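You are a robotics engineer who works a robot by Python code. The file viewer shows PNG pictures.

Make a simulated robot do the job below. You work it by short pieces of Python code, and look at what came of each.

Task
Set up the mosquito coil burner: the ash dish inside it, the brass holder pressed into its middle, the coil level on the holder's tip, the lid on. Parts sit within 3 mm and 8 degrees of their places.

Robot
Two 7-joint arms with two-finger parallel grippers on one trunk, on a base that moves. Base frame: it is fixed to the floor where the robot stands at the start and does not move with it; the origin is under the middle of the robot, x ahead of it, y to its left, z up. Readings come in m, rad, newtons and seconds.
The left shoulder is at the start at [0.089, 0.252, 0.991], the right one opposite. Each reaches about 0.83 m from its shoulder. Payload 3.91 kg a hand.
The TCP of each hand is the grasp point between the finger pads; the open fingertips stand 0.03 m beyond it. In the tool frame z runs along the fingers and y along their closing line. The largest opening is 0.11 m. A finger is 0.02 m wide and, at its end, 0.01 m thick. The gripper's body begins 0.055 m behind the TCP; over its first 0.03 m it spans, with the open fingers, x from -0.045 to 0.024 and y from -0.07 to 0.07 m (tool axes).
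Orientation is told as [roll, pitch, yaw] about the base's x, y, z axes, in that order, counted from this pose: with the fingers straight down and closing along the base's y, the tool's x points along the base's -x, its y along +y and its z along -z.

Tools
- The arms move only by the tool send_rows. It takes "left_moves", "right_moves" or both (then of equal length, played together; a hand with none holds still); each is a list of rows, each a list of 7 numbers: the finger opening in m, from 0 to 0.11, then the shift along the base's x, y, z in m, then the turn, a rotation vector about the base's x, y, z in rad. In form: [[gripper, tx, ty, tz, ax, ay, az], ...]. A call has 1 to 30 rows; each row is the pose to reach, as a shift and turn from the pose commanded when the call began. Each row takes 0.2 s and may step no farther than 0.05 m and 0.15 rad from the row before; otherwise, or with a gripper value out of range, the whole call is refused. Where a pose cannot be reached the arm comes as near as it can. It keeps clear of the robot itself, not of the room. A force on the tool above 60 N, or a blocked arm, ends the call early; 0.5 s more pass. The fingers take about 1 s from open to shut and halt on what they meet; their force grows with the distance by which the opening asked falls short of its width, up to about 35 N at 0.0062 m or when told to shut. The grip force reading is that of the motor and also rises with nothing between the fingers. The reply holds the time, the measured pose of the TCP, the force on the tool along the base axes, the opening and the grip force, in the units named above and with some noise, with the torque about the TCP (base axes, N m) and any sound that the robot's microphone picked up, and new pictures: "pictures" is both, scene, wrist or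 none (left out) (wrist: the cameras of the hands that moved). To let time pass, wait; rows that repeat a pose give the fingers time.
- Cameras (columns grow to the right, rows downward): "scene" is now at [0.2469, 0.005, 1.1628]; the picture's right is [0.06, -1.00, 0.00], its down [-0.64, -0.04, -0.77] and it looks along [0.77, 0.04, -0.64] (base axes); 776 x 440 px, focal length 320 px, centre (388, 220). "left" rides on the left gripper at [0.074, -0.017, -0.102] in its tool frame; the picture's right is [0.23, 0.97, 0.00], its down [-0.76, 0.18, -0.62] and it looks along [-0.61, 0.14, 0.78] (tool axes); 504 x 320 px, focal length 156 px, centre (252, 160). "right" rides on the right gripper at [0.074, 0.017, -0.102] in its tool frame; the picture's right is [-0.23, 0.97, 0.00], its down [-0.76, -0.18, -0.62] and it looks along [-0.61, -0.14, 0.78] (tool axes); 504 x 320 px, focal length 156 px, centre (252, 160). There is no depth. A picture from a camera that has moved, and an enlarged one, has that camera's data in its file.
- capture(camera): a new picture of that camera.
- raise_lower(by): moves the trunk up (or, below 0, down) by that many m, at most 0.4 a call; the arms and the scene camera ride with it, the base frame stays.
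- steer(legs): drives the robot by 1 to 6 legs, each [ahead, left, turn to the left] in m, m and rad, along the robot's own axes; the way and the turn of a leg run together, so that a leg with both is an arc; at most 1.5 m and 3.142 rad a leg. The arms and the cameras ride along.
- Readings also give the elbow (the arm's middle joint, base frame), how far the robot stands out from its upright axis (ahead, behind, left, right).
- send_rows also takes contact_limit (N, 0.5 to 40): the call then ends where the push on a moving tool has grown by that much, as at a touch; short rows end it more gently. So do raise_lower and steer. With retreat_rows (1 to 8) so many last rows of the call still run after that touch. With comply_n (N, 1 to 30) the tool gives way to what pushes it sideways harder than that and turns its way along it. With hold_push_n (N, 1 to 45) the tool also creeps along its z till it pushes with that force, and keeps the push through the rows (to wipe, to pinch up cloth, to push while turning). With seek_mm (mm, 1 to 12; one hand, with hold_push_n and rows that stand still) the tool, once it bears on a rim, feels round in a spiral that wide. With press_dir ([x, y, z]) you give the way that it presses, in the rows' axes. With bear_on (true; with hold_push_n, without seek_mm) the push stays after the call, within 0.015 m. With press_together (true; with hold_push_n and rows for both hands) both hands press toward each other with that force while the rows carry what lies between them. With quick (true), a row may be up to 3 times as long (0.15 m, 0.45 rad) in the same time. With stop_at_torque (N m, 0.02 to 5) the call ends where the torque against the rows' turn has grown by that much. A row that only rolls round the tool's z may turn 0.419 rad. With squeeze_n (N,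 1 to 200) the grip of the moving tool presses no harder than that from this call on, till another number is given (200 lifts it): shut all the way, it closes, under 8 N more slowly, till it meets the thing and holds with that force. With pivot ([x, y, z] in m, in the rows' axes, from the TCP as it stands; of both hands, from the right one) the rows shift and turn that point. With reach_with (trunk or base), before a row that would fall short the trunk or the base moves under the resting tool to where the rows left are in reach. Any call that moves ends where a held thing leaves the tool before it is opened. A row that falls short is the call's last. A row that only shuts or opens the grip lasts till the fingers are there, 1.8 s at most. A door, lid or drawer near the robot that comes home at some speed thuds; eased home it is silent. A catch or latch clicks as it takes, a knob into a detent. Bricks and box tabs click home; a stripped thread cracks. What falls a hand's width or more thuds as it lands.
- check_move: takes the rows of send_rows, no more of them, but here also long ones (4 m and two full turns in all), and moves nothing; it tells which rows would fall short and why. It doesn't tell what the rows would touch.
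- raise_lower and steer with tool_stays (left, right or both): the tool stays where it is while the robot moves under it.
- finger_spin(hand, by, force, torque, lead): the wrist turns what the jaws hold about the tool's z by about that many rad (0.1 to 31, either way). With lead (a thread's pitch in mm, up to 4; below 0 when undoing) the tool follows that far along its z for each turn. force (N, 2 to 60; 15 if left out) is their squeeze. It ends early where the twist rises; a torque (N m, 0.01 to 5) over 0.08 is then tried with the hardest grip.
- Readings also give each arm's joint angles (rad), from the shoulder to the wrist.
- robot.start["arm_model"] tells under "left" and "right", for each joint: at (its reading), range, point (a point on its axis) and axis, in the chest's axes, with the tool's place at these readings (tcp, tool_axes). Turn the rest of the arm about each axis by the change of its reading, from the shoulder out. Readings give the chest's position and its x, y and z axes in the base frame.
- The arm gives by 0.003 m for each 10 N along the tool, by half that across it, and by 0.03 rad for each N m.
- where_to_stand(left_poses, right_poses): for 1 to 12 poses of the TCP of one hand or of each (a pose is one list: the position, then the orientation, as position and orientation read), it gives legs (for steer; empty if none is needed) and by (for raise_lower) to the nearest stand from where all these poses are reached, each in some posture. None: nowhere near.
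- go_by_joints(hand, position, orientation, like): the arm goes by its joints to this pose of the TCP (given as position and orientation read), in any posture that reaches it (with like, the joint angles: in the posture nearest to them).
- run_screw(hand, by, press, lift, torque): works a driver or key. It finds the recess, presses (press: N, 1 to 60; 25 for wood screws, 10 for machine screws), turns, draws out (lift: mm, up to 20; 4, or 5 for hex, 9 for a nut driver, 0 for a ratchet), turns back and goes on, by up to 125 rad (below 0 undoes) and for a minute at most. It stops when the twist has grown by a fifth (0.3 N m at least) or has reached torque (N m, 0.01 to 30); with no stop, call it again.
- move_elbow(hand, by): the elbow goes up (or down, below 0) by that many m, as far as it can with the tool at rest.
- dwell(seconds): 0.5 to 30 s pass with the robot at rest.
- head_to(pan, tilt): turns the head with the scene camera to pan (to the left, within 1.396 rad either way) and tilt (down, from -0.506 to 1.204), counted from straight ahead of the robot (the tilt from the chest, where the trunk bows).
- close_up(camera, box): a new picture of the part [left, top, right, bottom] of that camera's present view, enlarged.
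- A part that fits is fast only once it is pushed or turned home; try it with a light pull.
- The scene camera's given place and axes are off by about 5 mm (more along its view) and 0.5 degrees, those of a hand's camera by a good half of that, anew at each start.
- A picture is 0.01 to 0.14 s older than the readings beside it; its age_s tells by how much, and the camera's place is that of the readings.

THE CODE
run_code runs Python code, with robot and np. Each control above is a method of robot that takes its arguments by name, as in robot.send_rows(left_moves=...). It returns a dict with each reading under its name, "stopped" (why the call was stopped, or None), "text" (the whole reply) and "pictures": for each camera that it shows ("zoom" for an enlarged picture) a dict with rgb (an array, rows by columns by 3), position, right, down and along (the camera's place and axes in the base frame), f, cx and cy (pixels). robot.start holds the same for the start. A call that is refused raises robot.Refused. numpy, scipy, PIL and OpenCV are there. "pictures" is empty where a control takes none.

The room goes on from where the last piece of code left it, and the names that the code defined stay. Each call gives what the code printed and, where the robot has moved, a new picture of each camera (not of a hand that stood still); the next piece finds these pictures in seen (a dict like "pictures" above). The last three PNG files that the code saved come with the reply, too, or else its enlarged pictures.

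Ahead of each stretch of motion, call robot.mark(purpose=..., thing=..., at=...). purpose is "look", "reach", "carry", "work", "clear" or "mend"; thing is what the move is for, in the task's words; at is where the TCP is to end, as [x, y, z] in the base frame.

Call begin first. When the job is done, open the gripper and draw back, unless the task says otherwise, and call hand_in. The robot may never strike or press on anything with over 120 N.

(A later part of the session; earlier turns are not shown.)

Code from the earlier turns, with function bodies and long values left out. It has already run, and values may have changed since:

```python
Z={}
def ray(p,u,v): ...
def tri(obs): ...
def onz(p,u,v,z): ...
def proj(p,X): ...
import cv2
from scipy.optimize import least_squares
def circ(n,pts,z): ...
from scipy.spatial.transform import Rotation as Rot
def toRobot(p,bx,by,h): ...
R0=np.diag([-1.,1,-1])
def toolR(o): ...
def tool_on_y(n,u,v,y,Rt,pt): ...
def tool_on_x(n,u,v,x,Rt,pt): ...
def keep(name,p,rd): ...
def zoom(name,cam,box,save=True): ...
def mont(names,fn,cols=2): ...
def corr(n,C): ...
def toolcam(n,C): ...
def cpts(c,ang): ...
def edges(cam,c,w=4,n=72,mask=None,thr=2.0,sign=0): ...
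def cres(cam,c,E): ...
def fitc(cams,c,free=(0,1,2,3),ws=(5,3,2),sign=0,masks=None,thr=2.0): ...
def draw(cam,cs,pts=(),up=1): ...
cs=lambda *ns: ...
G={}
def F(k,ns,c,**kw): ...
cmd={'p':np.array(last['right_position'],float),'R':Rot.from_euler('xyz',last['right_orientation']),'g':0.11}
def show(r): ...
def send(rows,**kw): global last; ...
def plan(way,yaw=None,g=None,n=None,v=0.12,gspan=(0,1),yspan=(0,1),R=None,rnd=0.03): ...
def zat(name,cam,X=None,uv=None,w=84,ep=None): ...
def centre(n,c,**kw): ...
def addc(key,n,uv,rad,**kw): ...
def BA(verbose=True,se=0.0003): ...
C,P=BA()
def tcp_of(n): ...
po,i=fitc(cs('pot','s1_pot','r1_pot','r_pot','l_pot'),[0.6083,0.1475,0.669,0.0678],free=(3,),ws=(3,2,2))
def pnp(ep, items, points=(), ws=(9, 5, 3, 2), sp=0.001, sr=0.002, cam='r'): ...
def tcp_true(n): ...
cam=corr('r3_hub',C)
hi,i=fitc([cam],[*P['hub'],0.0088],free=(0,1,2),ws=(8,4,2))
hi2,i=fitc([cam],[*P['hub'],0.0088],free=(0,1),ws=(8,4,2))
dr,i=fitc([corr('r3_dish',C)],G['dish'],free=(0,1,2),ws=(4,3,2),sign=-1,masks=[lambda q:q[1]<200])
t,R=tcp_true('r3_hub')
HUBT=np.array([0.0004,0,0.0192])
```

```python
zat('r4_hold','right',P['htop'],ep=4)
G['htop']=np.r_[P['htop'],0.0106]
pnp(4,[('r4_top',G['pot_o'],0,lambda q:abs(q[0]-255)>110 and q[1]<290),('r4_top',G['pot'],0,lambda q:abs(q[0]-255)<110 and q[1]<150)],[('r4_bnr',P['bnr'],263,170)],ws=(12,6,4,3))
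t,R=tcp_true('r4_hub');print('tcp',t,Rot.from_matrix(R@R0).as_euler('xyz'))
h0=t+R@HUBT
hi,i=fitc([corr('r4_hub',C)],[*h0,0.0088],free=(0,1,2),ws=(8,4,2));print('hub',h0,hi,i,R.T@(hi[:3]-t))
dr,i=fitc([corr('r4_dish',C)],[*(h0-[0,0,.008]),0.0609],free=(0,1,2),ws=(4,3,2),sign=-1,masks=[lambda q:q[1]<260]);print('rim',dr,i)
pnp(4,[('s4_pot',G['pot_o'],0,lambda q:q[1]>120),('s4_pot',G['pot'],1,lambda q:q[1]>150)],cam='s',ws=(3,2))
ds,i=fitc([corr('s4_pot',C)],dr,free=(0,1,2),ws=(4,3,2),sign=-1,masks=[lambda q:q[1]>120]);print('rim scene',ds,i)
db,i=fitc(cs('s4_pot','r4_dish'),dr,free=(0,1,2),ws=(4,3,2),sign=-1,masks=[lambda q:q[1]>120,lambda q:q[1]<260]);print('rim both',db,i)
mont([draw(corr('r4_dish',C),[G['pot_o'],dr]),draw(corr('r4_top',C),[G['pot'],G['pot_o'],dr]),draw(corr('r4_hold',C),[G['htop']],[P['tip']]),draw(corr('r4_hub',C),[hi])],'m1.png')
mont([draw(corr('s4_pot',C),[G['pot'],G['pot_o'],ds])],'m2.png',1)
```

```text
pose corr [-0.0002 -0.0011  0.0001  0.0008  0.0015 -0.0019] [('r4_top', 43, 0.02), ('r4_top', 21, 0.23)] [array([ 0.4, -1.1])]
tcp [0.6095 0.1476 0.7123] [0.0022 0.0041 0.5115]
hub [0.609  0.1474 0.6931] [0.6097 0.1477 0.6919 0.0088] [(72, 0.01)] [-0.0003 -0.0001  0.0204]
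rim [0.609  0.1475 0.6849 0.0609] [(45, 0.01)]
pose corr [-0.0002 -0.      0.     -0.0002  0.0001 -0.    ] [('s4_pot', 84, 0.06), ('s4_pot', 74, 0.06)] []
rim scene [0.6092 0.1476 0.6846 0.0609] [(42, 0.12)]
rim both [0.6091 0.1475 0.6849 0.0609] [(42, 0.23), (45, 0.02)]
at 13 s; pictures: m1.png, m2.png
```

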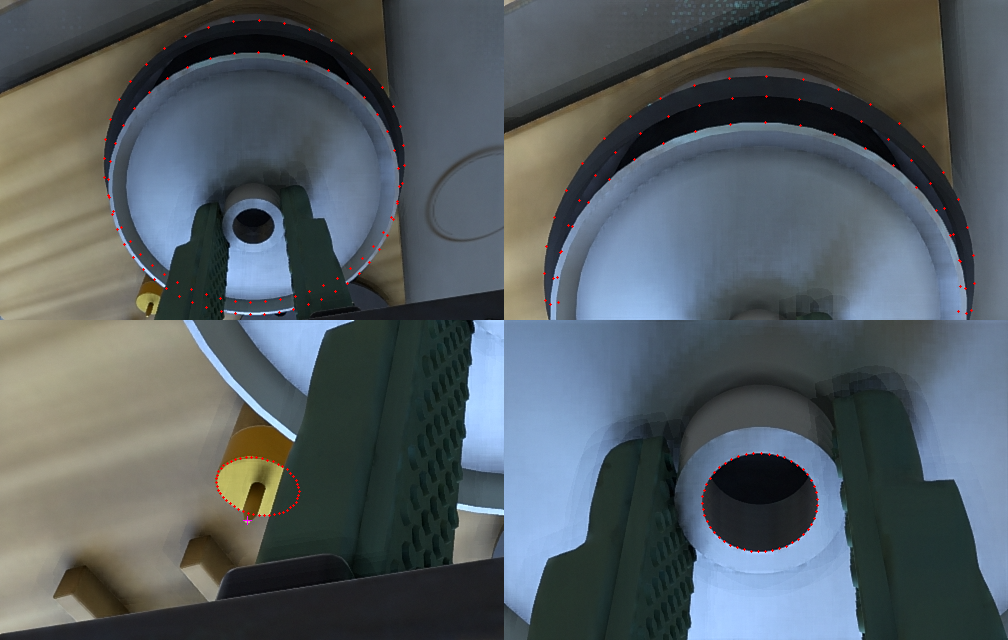

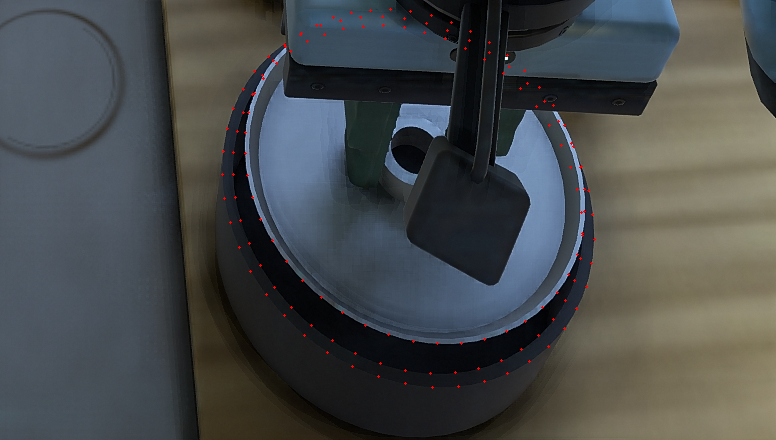

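```python
cmd['p']=t.copy()
tg=t+[-0.0008,0,0]
r=send(plan([[tg[0],tg[1],t[2]-0.037]],n=4))
r=send([[0,0,0,-0.004*k,0,0,0] for k in range(1,8)],contact_limit=4)
```

```text
t 14.5 pos [0.6068, 0.1492, 0.6759] ori [0.001, 0.003, 0.511] F [-0.3, 0.6, -0.4] T [0.03, -0.03, -0.01] w 0.025 gf 15.9 stopped None
    right_joint angles: [1.707, 0.489, -1.346, 1.857, 1.148, -1.669, 1.299]
    right joints allow a turn about the tool's z of: [1.92, -4.363]
    chest position: [0.2164, 0.0345, 1.002]
    stops so far: 1
t 16.6 pos [0.607, 0.1491, 0.6528] ori [0.001, 0.001, 0.513] F [-0.4, -1.0, 1.0] T [0.02, -0.03, 0.0] w 0.025 gf 15.9 stopped stopped in row 7 (right hand): the force on the tool changed by as much as was asked; the commanded pose now lies on the row's line, as far along as the tool got
    right_joint angles: [1.669, 0.483, -1.365, 1.826, 1.105, -1.63, 1.279]
    right joints allow a turn about the tool's z of: [1.92, -4.363]
    chest position: [0.2163, 0.0345, 1.002]
    stops so far: 1
    stopped in row 7 (right hand): the force on the tool changed by as much as was asked; the commanded pose now lies on the row's line, as far along as the tool got
at 17 s; pictures: scene, right
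```

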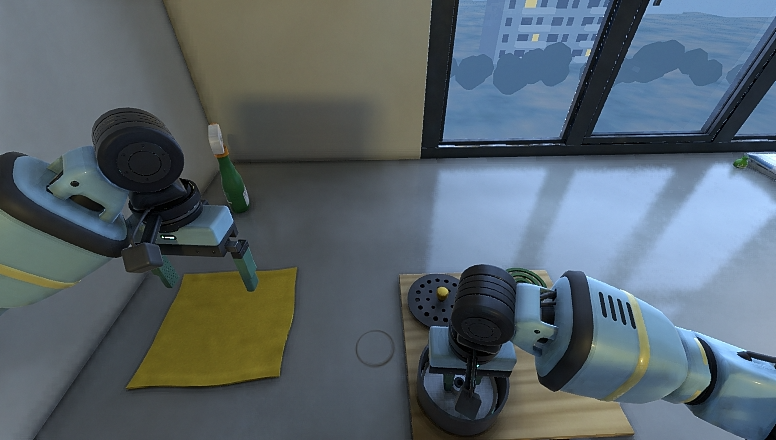

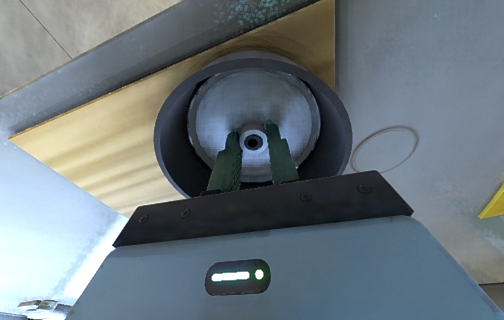

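```python
zat('r5_hub','right',uv=(253,139),ep=5);zat('r5_pot','right',uv=(253,125),w=260,ep=5);zat('r5_bnr','right',P['bnr'],ep=5)
pnp(5,[('r5_pot',G['pot_o'],0,lambda q:q[1]<260 and abs(q[0]-255)>60),('r5_hub',G['sock_i'],1,None)],ws=(12,6,4,3))
t,R=tcp_true('r5_hub');print('tcp',t,Rot.from_matrix(R@R0).as_euler('xyz'),t+R@HUBT)
hi,i=fitc([corr('r5_hub',C)],[*(t+R@HUBT),0.0088],free=(0,1,2),ws=(4,2));print(hi,i)
mont([draw(corr('r5_hub',C),[G['sock_i'],hi]),draw(corr('r5_pot',C),[G['pot'],G['pot_o']]),Z['r5_hub']['rgb'],draw(corr('r5_bnr',C),[],[P['bnr']])],'m1.png')
```

```text
pose corr [-0.0003 -0.0005 -0.0006 -0.0003  0.0017 -0.0001] [('r5_pot', 67, 0.24), ('r5_hub', 144, 0.25)] []
tcp [0.6084 0.1484 0.6533] [0.0018 0.0032 0.5118] [0.6079 0.1482 0.6341]
[0.6083 0.1483 0.6338 0.0088] [(72, 0.29)]
at 17 s; pictures: m1.png
```

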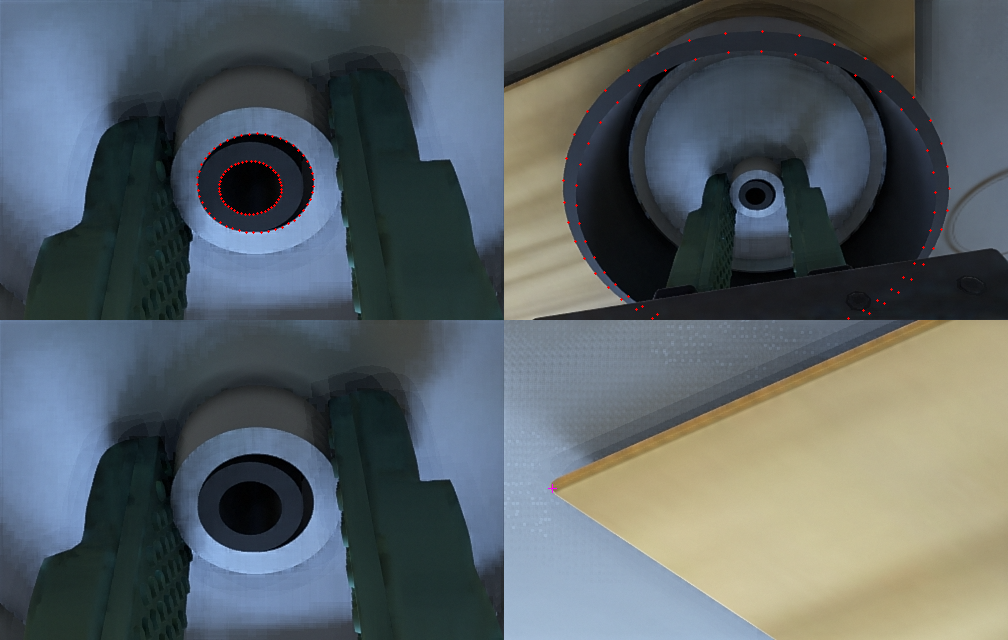

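```python
cam=cs('r2_hold','s_hold','s1_hold','r_hold')
print('collar bottom',fitc(cam,[*P['htop'][:2],0.6275,0.0107],free=(2,3),ws=(6,4,3),masks=[lambda q:q[1]<125 ,lambda q:q[1]>255,lambda q:q[1]>235,lambda q:q[0]<245 and q[1]<180]))
cmd['p']=t.copy();cmd['g']=0.025
robot.mark(purpose='clear',thing='ash dish',at=[0.6084,0.1484,0.715])
r=send([[0.04,0,0,0,0,0,0]])
robot.mark(purpose='reach',thing='brass holder',at=[0.7228,0.1056,0.6605])
r=send(plan([[t[0],t[1],0.718],[0.7228,0.1056,0.718],[0.7228,0.1056,0.6605]],g=0.038,v=0.11,rnd=0.025))
```

```text
collar bottom (array([0.7228, 0.1056, 0.6289, 0.0113]), [(28, 1.25), (20, 0.51), (23, 0.77), (9, 0.53)])
t 17.1 pos [0.6069, 0.1491, 0.6527] ori [0.001, 0.001, 0.513] F [0.2, -0.7, 0.0] T [0.02, -0.01, -0.02] w 0.0402 gf 0.1 stopped None
    right_mean force: [0.32, -0.03, -0.12]
    right_joint angles: [1.669, 0.483, -1.365, 1.826, 1.105, -1.63, 1.279]
    right joints allow a turn about the tool's z of: [1.92, -4.363]
    chest position: [0.2164, 0.0345, 1.002]
    stops so far: 1
t 19.7 pos [0.7225, 0.1062, 0.6625] ori [0.001, 0.001, 0.511] F [-0.5, 0.1, -0.4] T [0.01, 0.01, -0.01] w 0.0388 gf 0.1 stopped None
    right_joint angles: [1.71, 0.611, -1.281, 1.618, 1.175, -1.58, 0.948]
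    right joints allow a turn about the tool's z of: [2.269, -4.014]
    chest position: [0.2165, 0.0346, 1.0016]
    stops so far: 1
at 20 s; pictures: scene, right
```

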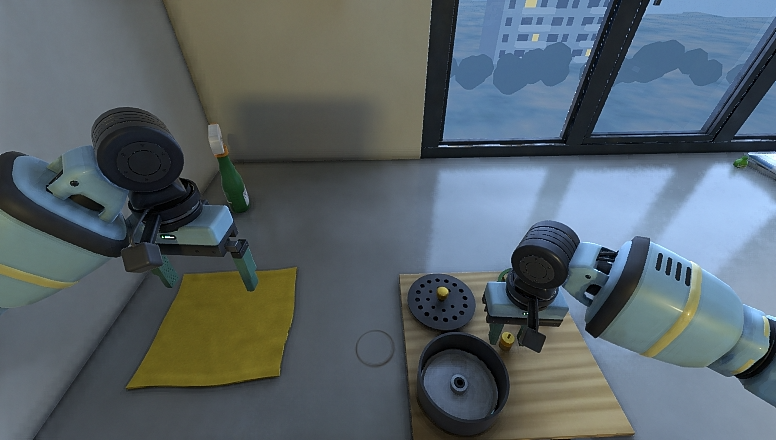

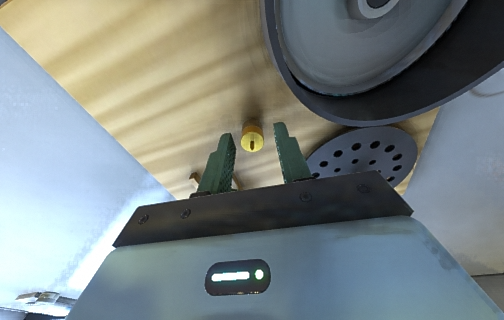

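```python
zat('r6_hold','right',uv=(253,138),ep=6);zat('r6_pot','right',uv=(380,70),w=248,ep=6);zat('s6_hold','scene',P['htop'],w=100,ep=6);zat('r6_lid','right',uv=(362,160),w=126,ep=6)
pnp(6,[('r6_pot',G['pot_o'],0,None),('r6_pot',G['pot'],1,None),('r6_hold',G['htop'],0,lambda q:q[1]>170)],ws=(12,6,4,3))
t,R=tcp_true('r6_hold');print('tcp',t,Rot.from_matrix(R@R0).as_euler('xyz'),R.T@(P['htop']-t))
mont([draw(corr('r6_hold',C),[G['htop'],[*P['htop'][:2],0.6285,0.0106]],[P['tip']]),draw(corr('r6_pot',C),[G['pot'],G['pot_o'],G['sock_o']]),Z['r6_hold']['rgb'],Z['r6_lid']['rgb']],'m1.png')
mont(['s6_hold'],'m2.png',1)
```

```text
pose corr [ 0.0001 -0.001   0.0005  0.0014 -0.0001  0.0002] [('r6_pot', 57, 0.22), ('r6_pot', 45, 0.04), ('r6_hold', 88, 0.25)] []
tcp [0.7218 0.1065 0.6617] [0.0031 0.0004 0.512 ] [-0.0004 -0.0014  0.0212]
at 20 s; pictures: m1.png, m2.png
```

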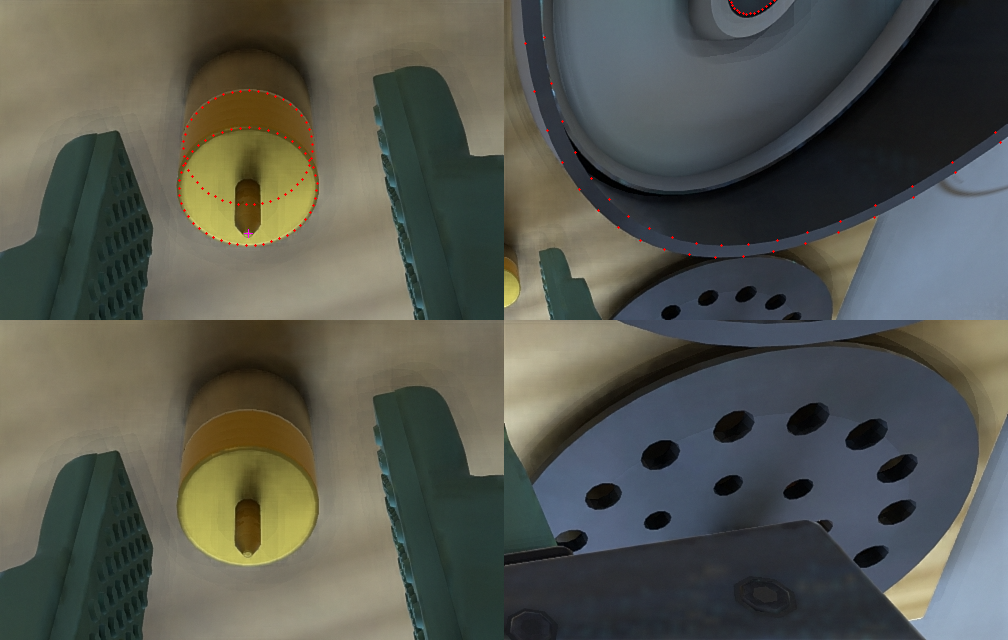

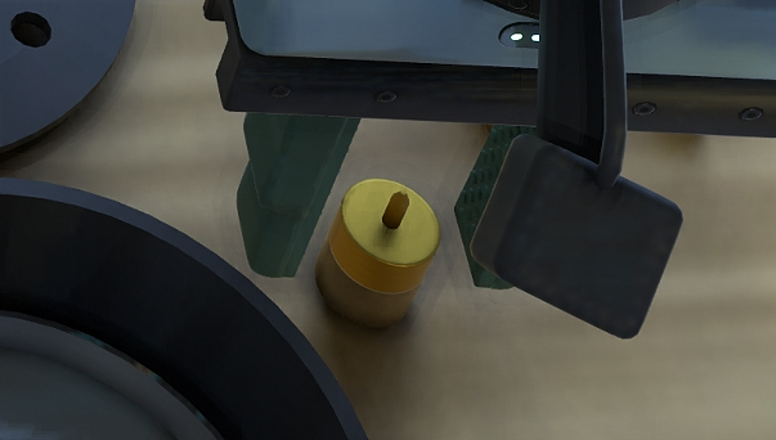

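```python
cmd['p']=t.copy()
d=np.array([0.7228,0.1056,0.6604])-t
r=send([[0.03,*d,0,0,0],[0.0,*d,0,0,0]],squeeze_n=200)
zat('r7_hold','right',uv=(253,138),ep=7);zat('r7_pot','right',uv=(380,70),w=248,ep=7)
pnp(7,[('r7_pot',G['pot_o'],0,None),('r7_pot',G['pot'],1,None),('r7_hold',G['htop'],0,lambda q:q[1]>200)],ws=(12,6,4,3))
t,R=tcp_true('r7_hold');print('tcp',t,Rot.from_matrix(R@R0).as_euler('xyz'),R.T@(P['htop']-t))
mont([draw(corr('r7_hold',C),[G['htop'],[*P['htop'][:2],0.6285,0.0106]],[P['tip']]),Z['r7_hold']['rgb']],'m1.png')
```

```text
t 20.4 pos [0.7229, 0.1047, 0.6603] ori [0.003, 0.0, 0.511] F [-0.7, 0.8, 1.3] T [0.01, 0.02, -0.02] w 0.0202 gf 34.7 stopped None
    right_joint angles: [1.707, 0.614, -1.281, 1.618, 1.171, -1.576, 0.944]
    right joints allow a turn about the tool's z of: [2.443, -4.014]
    chest position: [0.2164, 0.0346, 1.0016]
    stops so far: 1
pose corr [ 0.0007 -0.0002 -0.0014  0.0009  0.0017  0.0053] [('r7_pot', 55, 0.24), ('r7_pot', 41, 0.01), ('r7_hold', 63, 0.29)] []
tcp [0.7233 0.1058 0.6599] [0.0033 0.0014 0.5178] [0.0005 0.     0.0194]
at 20 s; pictures: scene, right, m1.png
```

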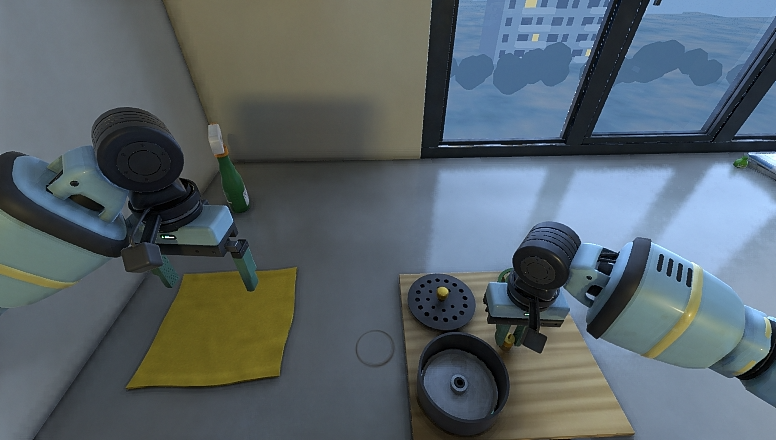

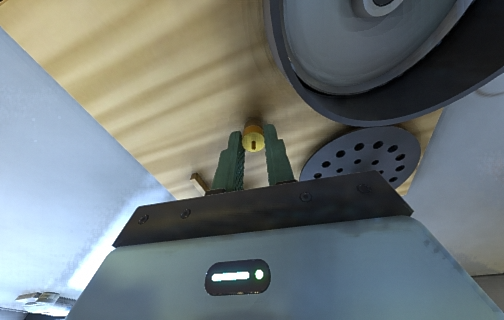

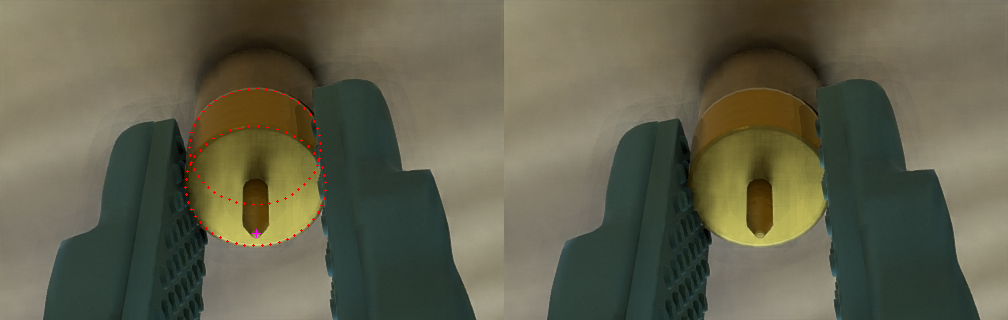

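```python
cmd['p']=t.copy();HT=R.T@(P['htop']-t)
robot.mark(purpose='carry',thing='brass holder',at=[0.6087,0.1477,0.667])
r=send(plan([[t[0],t[1],0.732],[0.6087,0.1477,0.732],[0.6087,0.1477,0.69]],v=0.09,rnd=0.028))
zat('r8_hold','right',uv=(253,130),ep=8);zat('r8_pot','right',uv=(253,110),w=230,ep=8);zat('s8_hold','scene',[0.6083,0.1475,0.65],w=100,ep=8);zat('r8_bnr','right',P['bnr'],ep=8)
mont([Z['r8_hold']['rgb'],draw(corr('r8_pot',C),[G['pot'],G['pot_o'],G['sock_o']])],'m1.png')
mont(['s8_hold'],'m2.png',1)
```

```text
t 23.3 pos [0.6075, 0.1471, 0.6917] ori [0.003, 0.001, 0.511] F [-0.3, -0.1, -0.1] T [0.02, 0.0, -0.01] w 0.0202 gf 35.3 stopped None
    right_joint angles: [1.71, 0.492, -1.319, 1.88, 1.161, -1.7, 1.307]
    right joints allow a turn about the tool's z of: [1.745, -4.363]
    chest position: [0.2157, 0.0356, 1.0019]
    stops so far: 1
at 23 s; pictures: scene, right, m1.png, m2.png
```

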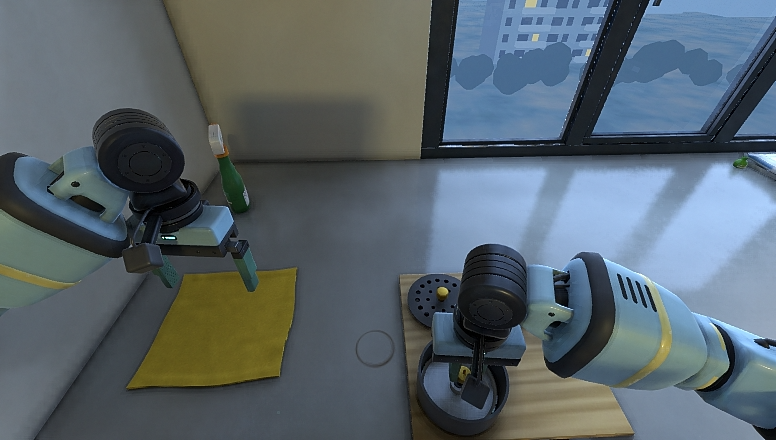

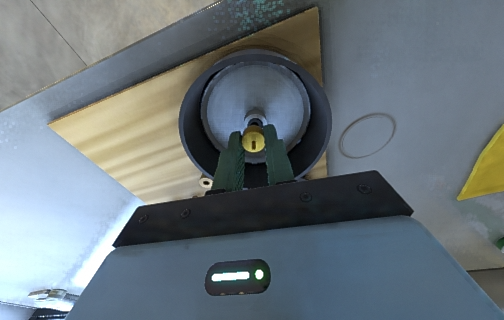

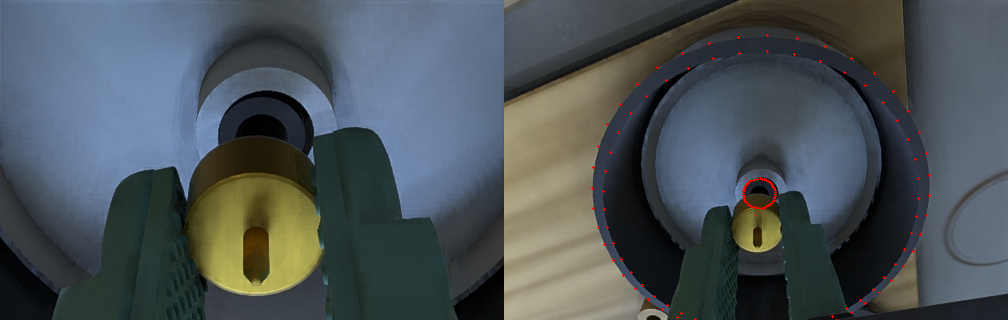

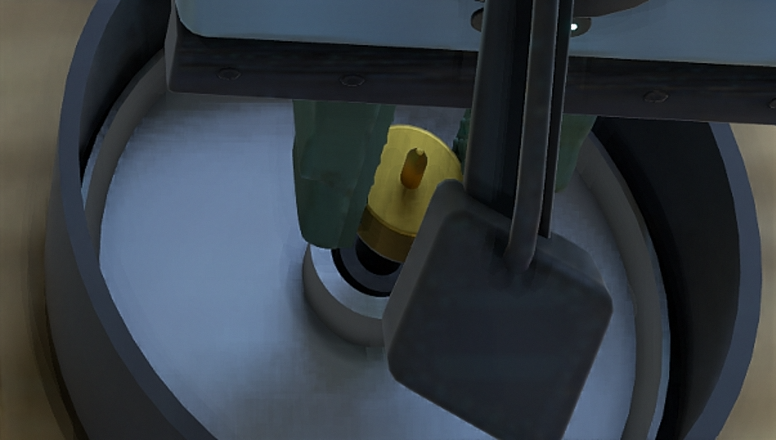

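```python
pnp(8,[('r8_pot',G['pot_o'],0,lambda q:q[1]<290 and abs(q[0]-255)>80),('r8_pot',G['pot'],1,lambda q:q[1]<290),('r8_hold',G['sock_i'],1,lambda q:q[1]<132),('r8_hold',G['sock_o'],-1,lambda q:q[1]<132)],ws=(8,5,3,2))
t,R=tcp_true('r8_hold');h0=t+R@HT;print('tcp',t,Rot.from_matrix(R@R0).as_euler('xyz'),'holder top',h0)
m=lambda q:abs(q[0]-255)<55
a,i=fitc([corr('r8_hold',C)],[*h0,0.0106],free=(0,1),ws=(4,3,2),masks=[lambda q:q[1]>255 and abs(q[0]-255)<55]);print(a,i)
pnp(8,[('s8_hold',G['pot'],1,None),('s8_hold',G['pot_o'],0,None)],cam='s',ws=(3,2))
print('tip',tri([(corr('r8_hold',C),256.5,283),(corr('s8_hold',C),420,151)]), 'pred',h0+[0,0,P['tip'][2]-P['htop'][2]])
mont([draw(corr('r8_hold',C),[G['sock_i'],G['sock_o'],a,a-[0,0,.012,0]],[h0+[0,0,.012]],up=2)],'m1.png',1)
mont([draw(corr('s8_hold',C),[G['sock_i'],a,a-[0,0,.012,0]],[h0+[0,0,.012]])],'m2.png',1)
```

```text
pose corr [-0.0002 -0.0001  0.0002 -0.      0.0015 -0.    ] [('r8_pot', 78, 0.01), ('r8_pot', 54, 0.01), ('r8_hold', 60, 0.03), ('r8_hold', 54, 0.22)] []
tcp [0.6078 0.1462 0.6903] [0.0015 0.0028 0.5117] holder top [0.6073 0.146  0.6708]
[0.6076 0.1461 0.6708 0.0106] [(21, 0.05)]
pose corr [-0.0003  0.0001 -0.0002 -0.0004 -0.0001  0.0001] [('s8_hold', 40, 0.15), ('s8_hold', 52, 0.22)] []
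tip (array([0.6074, 0.146 , 0.6828]), [0.0, 0.0]) pred [0.6073 0.146  0.6827]
at 23 s; pictures: m1.png, m2.png
```

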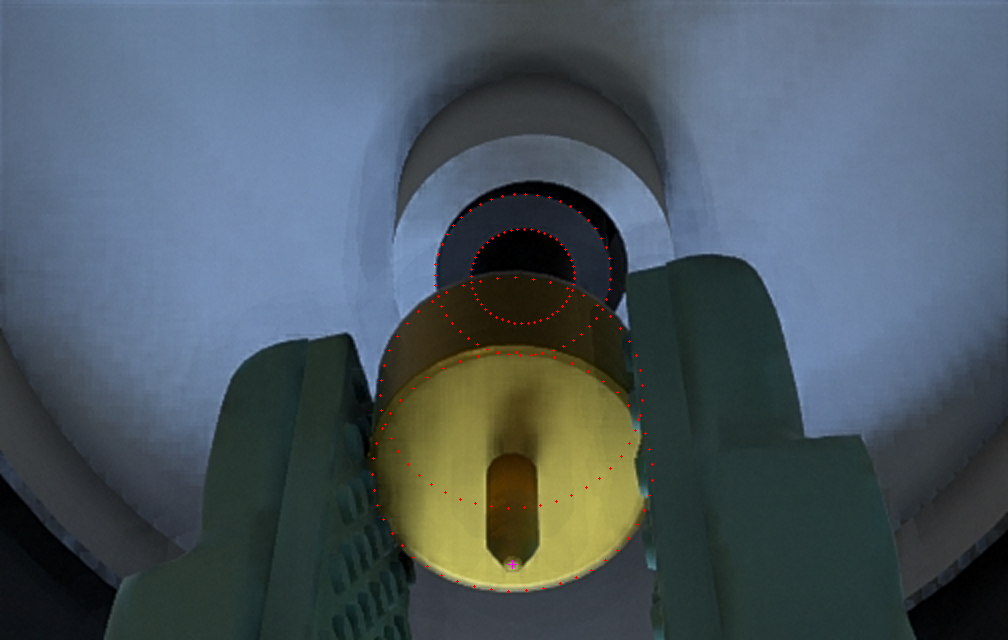

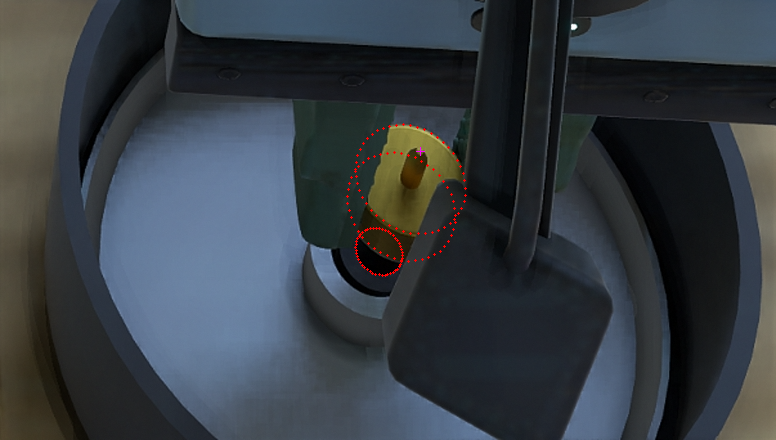

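```python
cmd['p']=t.copy()
d=np.array([0.6083-h0[0],0.1475-h0[1],-0.0085])
r=send([[0,*(d*[0.7,0.7,0.4]),0,0,0],[0,*d,0,0,0]])
def locate(k,w=230,uv=(253,118),ymax=280):
    zat(f'r{k}_hold','right',uv=(253,130),ep=k);zat(f'r{k}_pot','right',uv=uv,w=w,ep=k)
    pnp(k,[(f'r{k}_pot',G['pot_o'],0,lambda q:q[1]<ymax and abs(q[0]-255)>80),(f'r{k}_pot',G['pot'],1,lambda q:q[1]<ymax)],ws=(10,5,3,2))
    t,R=tcp_true(f'r{k}_hold');print('tcp',t,Rot.from_matrix(R@R0).as_euler('xyz'));return t,R
t,R=locate(9);h0=t+R@HT;print(h0)
mont([draw(corr('r9_hold',C),[G['sock_o'],[*h0,.0106]],[h0+[0,0,.012]]),draw(corr('r9_pot',C),[G['pot'],G['pot_o']])],'m1.png')
```

```text
t 24.2 pos [0.6076, 0.1493, 0.6825] ori [0.003, 0.001, 0.511] F [-0.5, -0.2, -0.3] T [-0.01, 0.0, 0.06] w 0.0202 gf 35.2 stopped None
    right_joint angles: [1.7, 0.487, -1.326, 1.861, 1.147, -1.686, 1.297]
    right joints allow a turn about the tool's z of: [1.92, -4.363]
    chest position: [0.2157, 0.0356, 1.0019]
    stops so far: 1
pose corr [ 0.0013 -0.0003  0.0008  0.0006 -0.0004 -0.0001] [('r9_pot', 78, 0.06), ('r9_pot', 55, 0.03)] []
tcp [0.6091 0.1483 0.6822] [0.0016 0.0028 0.5112]
[0.6086 0.148  0.6627]
at 24 s; pictures: scene, right, m1.png
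```

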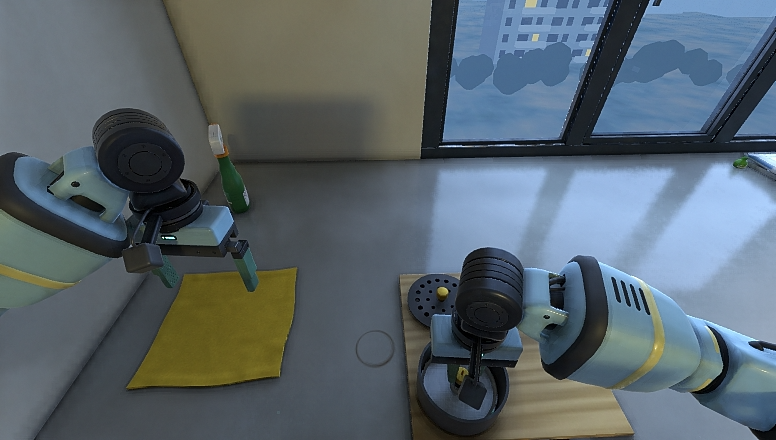

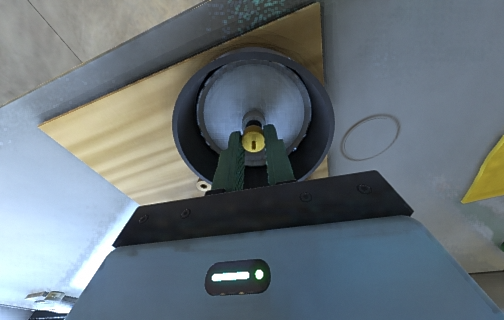

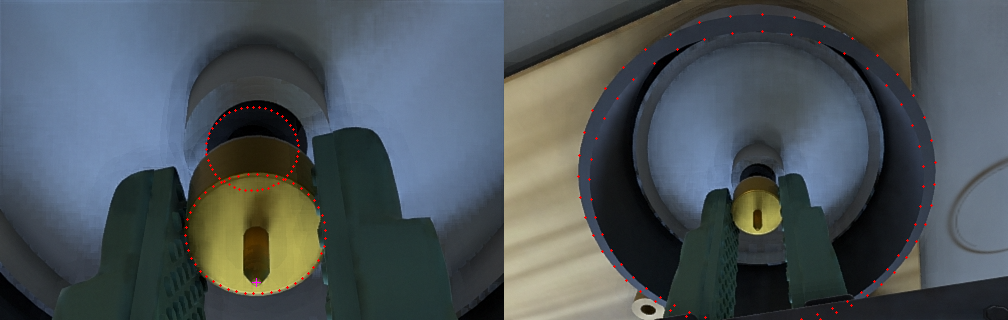

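```python
cmd['p']=t.copy()
robot.mark(purpose='work',thing='brass holder',at=[0.6088,0.1478,0.6665])
r=send([[0,-0.0003,-0.0005,-0.002*k,0,0,0] for k in range(1,10)],contact_limit=8)
t,R=locate(10);h0=t+R@HT;print(h0)
mont([draw(corr('r10_hold',C),[G['sock_o'],[*h0,.0106]],[h0+[0,0,.012]]),Z['r10_hold']['rgb']],'m1.png')
```

```text
t 26.4 pos [0.6075, 0.1494, 0.6688] ori [0.003, 0.001, 0.511] F [0.8, -0.1, -3.2] T [0.01, 0.01, 0.01] w 0.0204 gf 35.2 stopped stopped in row 8 (right hand): the force on the tool changed by as much as was asked; the commanded pose now lies on the row's line, as far along as the tool got
    right_joint angles: [1.677, 0.487, -1.337, 1.848, 1.122, -1.665, 1.286]
    right joints allow a turn about the tool's z of: [1.92, -4.363]
    chest position: [0.2158, 0.0357, 1.0018]
    stops so far: 1
    stopped in row 8 (right hand): the force on the tool changed by as much as was asked; the commanded pose now lies on the row's line, as far along as the tool got
pose corr [ 0.0001 -0.0003 -0.001  -0.0003  0.0004 -0.0001] [('r10_pot', 71, 0.02), ('r10_pot', 42, 0.01)] []
tcp [0.6086 0.1475 0.669 ] [0.0026 0.0021 0.5097]
[0.6081 0.1473 0.6495]
at 26 s; pictures: scene, right, m1.png
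```

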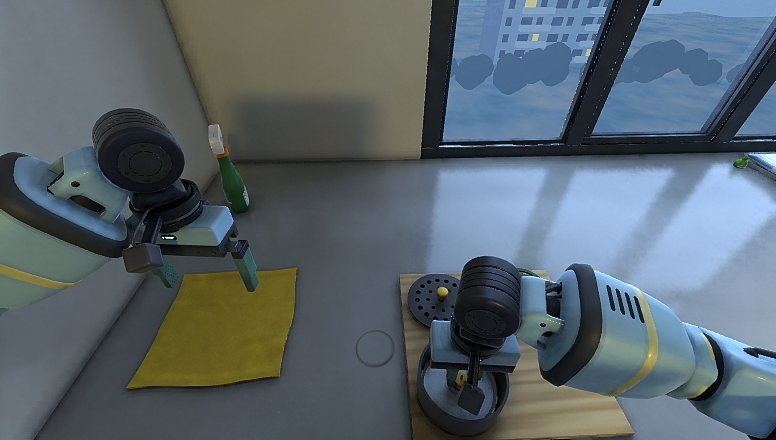

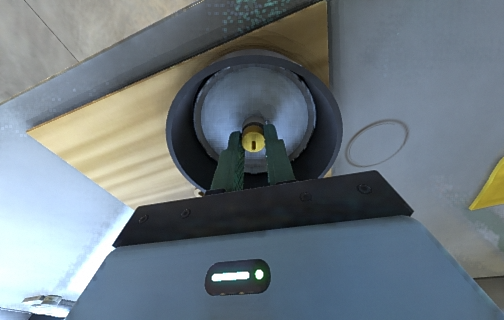

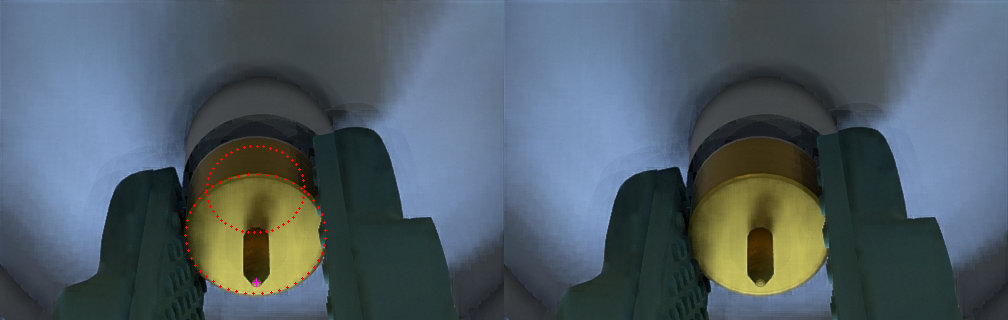

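```python
r=send([[0,0,0,0,0,0,0]]*7,hold_push_n=25)
t,R=locate(11);h0=t+R@HT;print(h0)
mont([draw(corr('r11_hold',C),[G['sock_o'],[*h0,.0106]],[h0+[0,0,.012]]),Z['r11_hold']['rgb']],'m1.png')
```

```text
t 27.9 pos [0.6076, 0.1486, 0.6662] ori [-0.001, -0.003, 0.511] F [-2.3, -6.0, 25.0] T [-0.2, 0.06, -0.07] w 0.0204 gf 34.8 stopped None
    right_mean force: [-1.21, -4.46, 17.51]
    right_joint angles: [1.67, 0.483, -1.337, 1.84, 1.112, -1.662, 1.281]
    right joints allow a turn about the tool's z of: [1.92, -4.363]
    chest position: [0.2132, 0.0339, 1.0034]
    heard: snap
    stops so far: 1
pose corr [-0.0006 -0.0008 -0.0003  0.0009  0.001  -0.0001] [('r11_pot', 70, 0.23), ('r11_pot', 41, 0.01)] []
tcp [0.6086 0.1477 0.6663] [ 0.0005 -0.0007  0.5096]
[0.6081 0.1474 0.6468]
at 28 s; pictures: scene, m1.png
```

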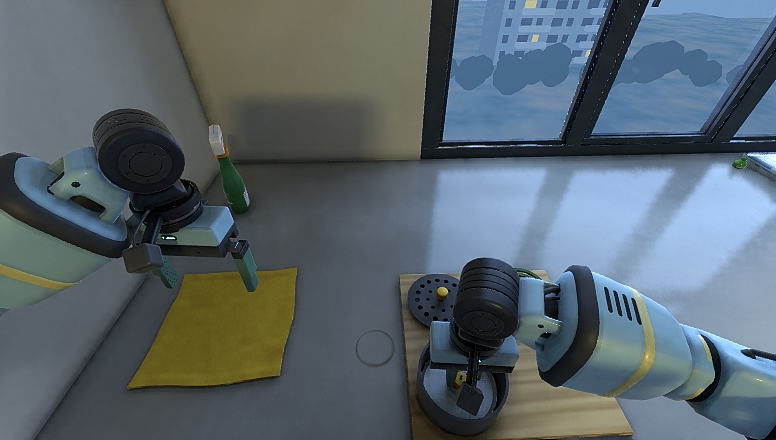

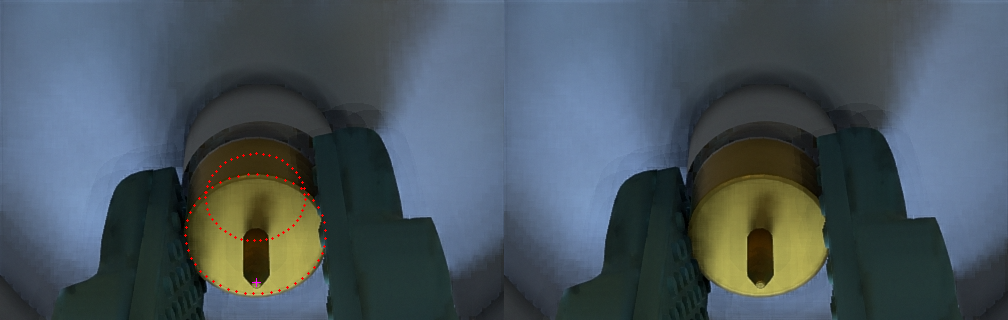

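```python
r=robot.dwell(seconds=0.5);show(r)
```

```text
t 28.4 pos [0.6076, 0.1486, 0.6662] ori [-0.001, -0.001, 0.512] F [-1.2, -6.1, 24.4] T [-0.16, 0.06, -0.04] w 0.0204 gf 35.1 stopped None
    right_mean force: [-1.58, -6.32, 24.48]
    right_joint angles: [1.672, 0.483, -1.337, 1.84, 1.112, -1.662, 1.281]
    chest position: [0.2132, 0.0339, 1.0034]
    stops so far: 1
at 28 s; pictures: scene
```

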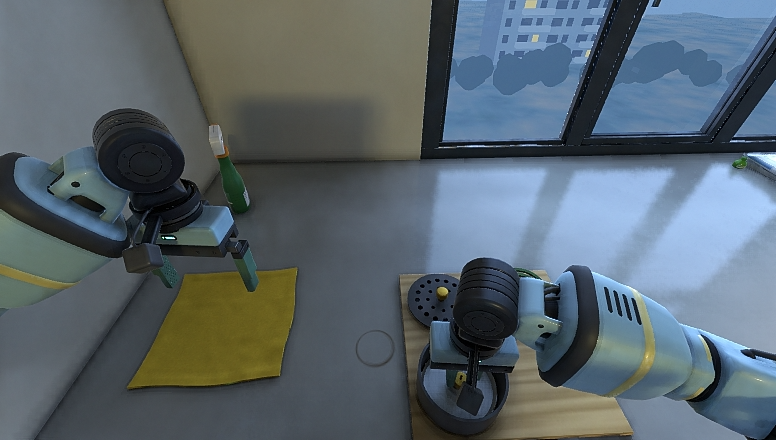

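```python
r=send([[0,0,0,0.002,0,0,0],[0,0,0,0.004,0,0,0]])
F0=24.5;F1=r['right_ft_force'][2];k=(F0-F1)/0.004;print('N/m',k)
if F1>0:
    dz=min((F1+3)/max(k,2500),0.005)
    r=send([[0,0,0,dz/2,0,0,0],[0,0,0,dz,0,0,0]])
t,R=locate(12);h0=t+R@HT;print(h0)
mont([draw(corr('r12_hold',C),[G['sock_o'],[*h0,.0106]],[h0+[0,0,.012]]),Z['r12_hold']['rgb']],'m1.png')
```

```text
t 29.0 pos [0.6076, 0.1487, 0.6662] ori [-0.001, -0.001, 0.512] F [-1.8, -4.3, 14.1] T [-0.06, -0.03, -0.04] w 0.0204 gf 35.3 stopped None
    right_joint angles: [1.672, 0.483, -1.337, 1.841, 1.112, -1.663, 1.281]
    right joints allow a turn about the tool's z of: [1.92, -4.363]
    chest position: [0.214, 0.0348, 1.0032]
    stops so far: 1
N/m 2600.0
t 29.6 pos [0.6076, 0.1486, 0.6662] ori [0.001, -0.001, 0.512] F [2.6, 0.9, -0.9] T [0.05, -0.07, -0.03] w 0.0204 gf 35.1 stopped None
    right_joint angles: [1.67, 0.485, -1.335, 1.847, 1.11, -1.663, 1.285]
    right joints allow a turn about the tool's z of: [1.92, -4.363]
    chest position: [0.2143, 0.0342, 1.0026]
    stops so far: 1
pose corr [-0.0005 -0.0005  0.0008  0.0008  0.0007 -0.0001] [('r12_pot', 70, 0.23), ('r12_pot', 41, 0.02)] []
tcp [0.6086 0.1476 0.6663] [ 0.0014 -0.0016  0.5122]
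[0.6082 0.1474 0.6468]
at 30 s; pictures: scene, m1.png
```

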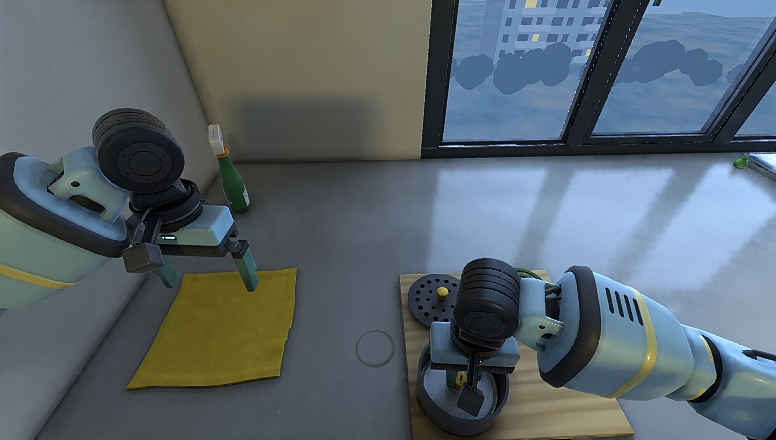

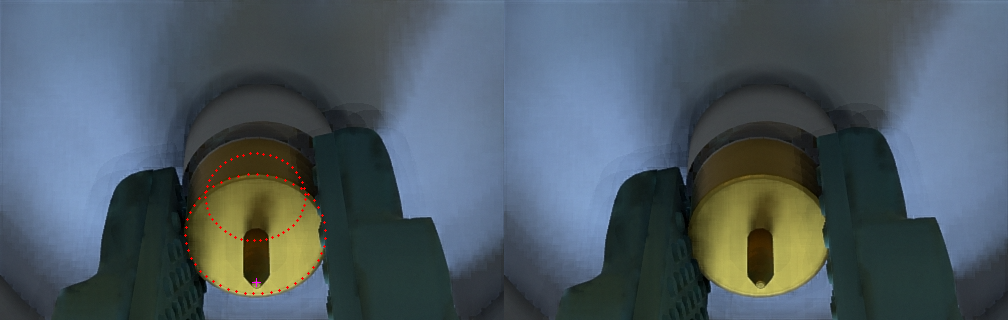

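```python
def rect(cam,c,z,half=0.07,res=0.0002):
    n=int(2*half/res);g=(np.arange(n)+.5)*res-half
    X=np.stack([np.full((n,n),c[0])-g[:,None],np.full((n,n),c[1])-g[None,:],np.full((n,n),z)],-1)
    q=proj(cam,X)-0.5
    return cv2.remap(cam['rgb'],q[...,0].astype('f4'),q[...,1].astype('f4'),cv2.INTER_CUBIC)
ch=P['chole']
A=[rect(corr(n,C),ch,ch[2]) for n in('s2_coil','r1_coil')]
mont(A,'m1.png')
def green(im):
    im=im.astype(float);return (im[...,1]>1.25*im[...,0])&(im[...,1]>1.2*im[...,2])
def outline(im,half=0.07,res=0.0002):
    m=green(im);out=[]
    for a in range(0,360,10):
        rr=np.arange(0.02,0.066,0.0001);x=rr*np.cos(np.radians(a));y=rr*np.sin(np.radians(a))
        v=m[((half-x)/res).astype(int),((half-y)/res).astype(int)]
        out.append(rr[np.nonzero(v)[0].max()] if v.any() else np.nan)
    return np.array(out)
o=[outline(a) for a in A]
for i,a in enumerate(range(0,360,10)): print(a,[round(x[i]*1000,1) for x in o])
```

```text
0 [np.float64(48.2), np.float64(48.0)]
10 [np.float64(48.1), np.float64(48.3)]
20 [np.float64(48.7), np.float64(48.5)]
30 [np.float64(48.9), np.float64(48.9)]
40 [np.float64(49.3), np.float64(49.3)]
50 [np.float64(49.8), np.float64(49.7)]
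60 [np.float64(50.3), np.float64(50.1)]
70 [np.float64(50.8), np.float64(50.4)]
80 [np.float64(51.5), np.float64(51.3)]
90 [np.float64(52.0), np.float64(51.8)]
100 [np.float64(52.5), np.float64(52.3)]
110 [np.float64(53.4), np.float64(52.5)]
120 [np.float64(54.7), np.float64(53.1)]
130 [np.float64(55.6), np.float64(53.5)]
140 [np.float64(56.6), np.float64(54.4)]
150 [np.float64(57.5), np.float64(55.2)]
160 [np.float64(58.3), np.float64(56.1)]
170 [np.float64(59.0), np.float64(57.2)]
180 [np.float64(59.2), np.float64(57.6)]
190 [np.float64(59.5), np.float64(58.6)]
200 [np.float64(45.9), np.float64(44.9)]
210 [np.float64(45.9), np.float64(45.2)]
220 [np.float64(46.0), np.float64(45.7)]
230 [np.float64(45.7), np.float64(45.6)]
240 [np.float64(45.2), np.float64(45.9)]
250 [np.float64(45.0), np.float64(45.7)]
260 [np.float64(44.8), np.float64(45.6)]
270 [np.float64(44.8), np.float64(45.6)]
280 [np.float64(45.0), np.float64(45.4)]
290 [np.float64(45.6), np.float64(45.6)]
300 [np.float64(46.1), np.float64(46.1)]
310 [np.float64(46.4), np.float64(46.4)]
320 [np.float64(46.7), np.float64(46.9)]
330 [np.float64(47.2), np.float64(47.3)]
340 [np.float64(47.6), np.float64(47.6)]
350 [np.float64(47.9), np.float64(47.9)]
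at 30 s; pictures: m1.png
```

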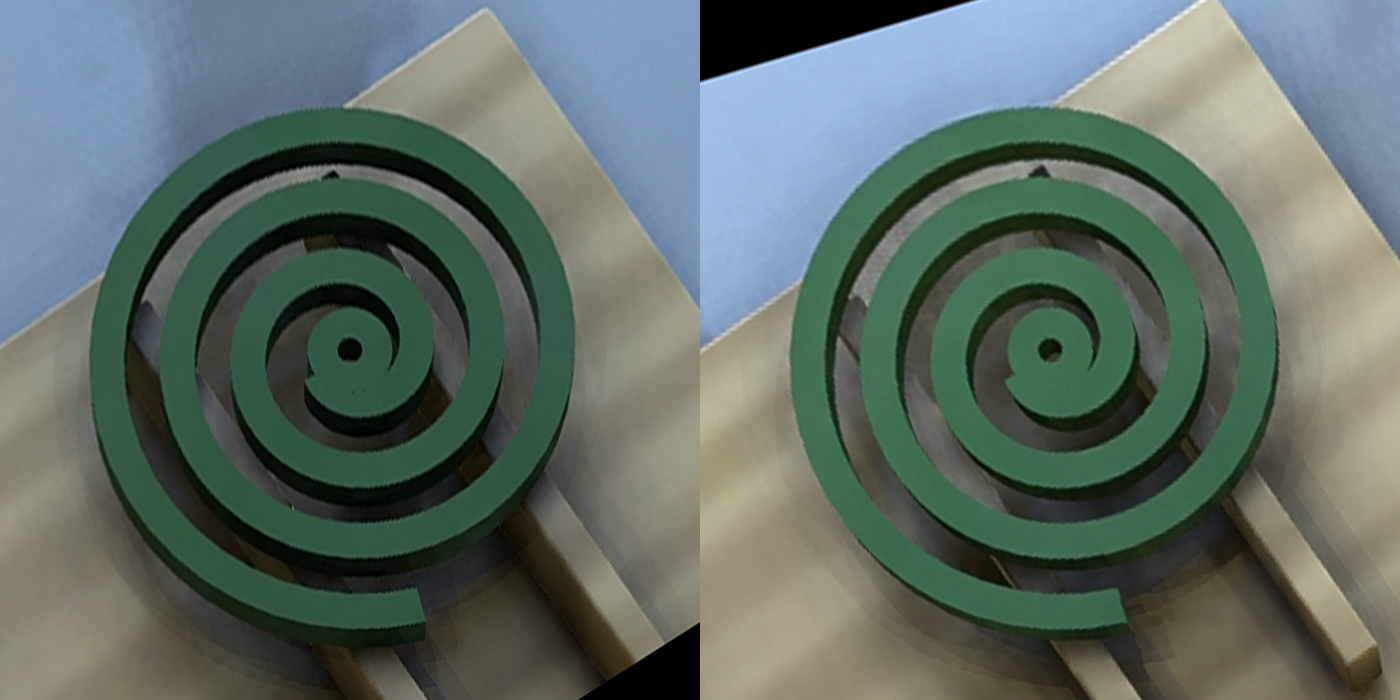

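```python
def tx(n,u,v,x):
    o,d=ray(toolcam(n,C),u,v);return o+d*(x-o[0])/d[0]
for u,v in [(316,87),(355,79),(375,86),(385,100),(402,170),(430,170),(440,240),(475,318)]: print('R',tx('r7_hold',u,v,0.0095)-[0,0.0101,0])
for u,v in [(176,120),(135,125),(115,140),(98,225),(68,240),(44,318)]: print('L',tx('r7_hold',u,v,0.0095)+[0,0.0101,0])
th=np.radians(35);e=np.array([np.cos(th),np.sin(th),0]);tt=np.array([-e[1],e[0],0])
gc=ch+0.0035*e+0.0012*tt
def foot(im,c,gc,w,res=0.0002,half=0.07):
    im=im.copy()
    for s in(1,-1):
        pp=[gc+s*e*(w/2+a)+tt*b for a,b in((0,-.0095),(0,.0095),(.0105,.0095),(.0105,-.0095))]
        q=np.array([[(half-(p[1]-c[1]))/res,(half-(p[0]-c[0]))/res] for p in pp]).astype(np.int32);cv2.polylines(im,[q],True,(255,0,0),1)
    return im
im=foot(rect(corr('r1_coil',C),ch,0.625),ch,gc,0.103)
im2=foot(A[1],ch,gc,0.092);cv2.circle(im2,(350,350),int(0.0638/0.0002),(0,0,255),1)
mont([im,im2],'m1.png')
cmd['p']=t.copy()
for yw in (th+np.pi/2,th-np.pi/2):
    W=[[t[0],t[1],0.72],[*gc[:2],0.71],[*gc[:2],0.653],[*gc[:2],0.72],[0.611,0.15,0.72],[0.611,0.15,0.675],[0.611,0.15,0.72],[0.745,0.243,0.72],[0.745,0.243,0.665]]
    rows=[[0.1,*(np.array(p)-t),0,0,0 if i==0 else yw-0.512] for i,p in enumerate(W)]
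    print(yw,robot.check_move(right_moves=rows)['text'])
```

```text
R [0.0095 0.0014 0.0306]
R [0.0095 0.0074 0.0305]
R [0.0095 0.0101 0.0269]
R [0.0095 0.0111 0.022 ]
R [0.0095 0.0111 0.0026]
R [0.0095 0.0145 0.0013]
R [ 0.0095  0.0134 -0.0136]
R [ 0.0095  0.0148 -0.0278]
L [ 0.0095 -0.0005  0.0293]
L [ 0.0095 -0.0073  0.0305]
L [ 0.0095 -0.0102  0.0269]
L [ 0.0095 -0.0098  0.0035]
L [ 0.0095 -0.0137  0.0013]
L [ 0.0095 -0.0142 -0.0149]
2.181661564992912 every row is in reach
-0.9599310885968813 every row is in reach
at 30 s; pictures: scene, m1.png
```

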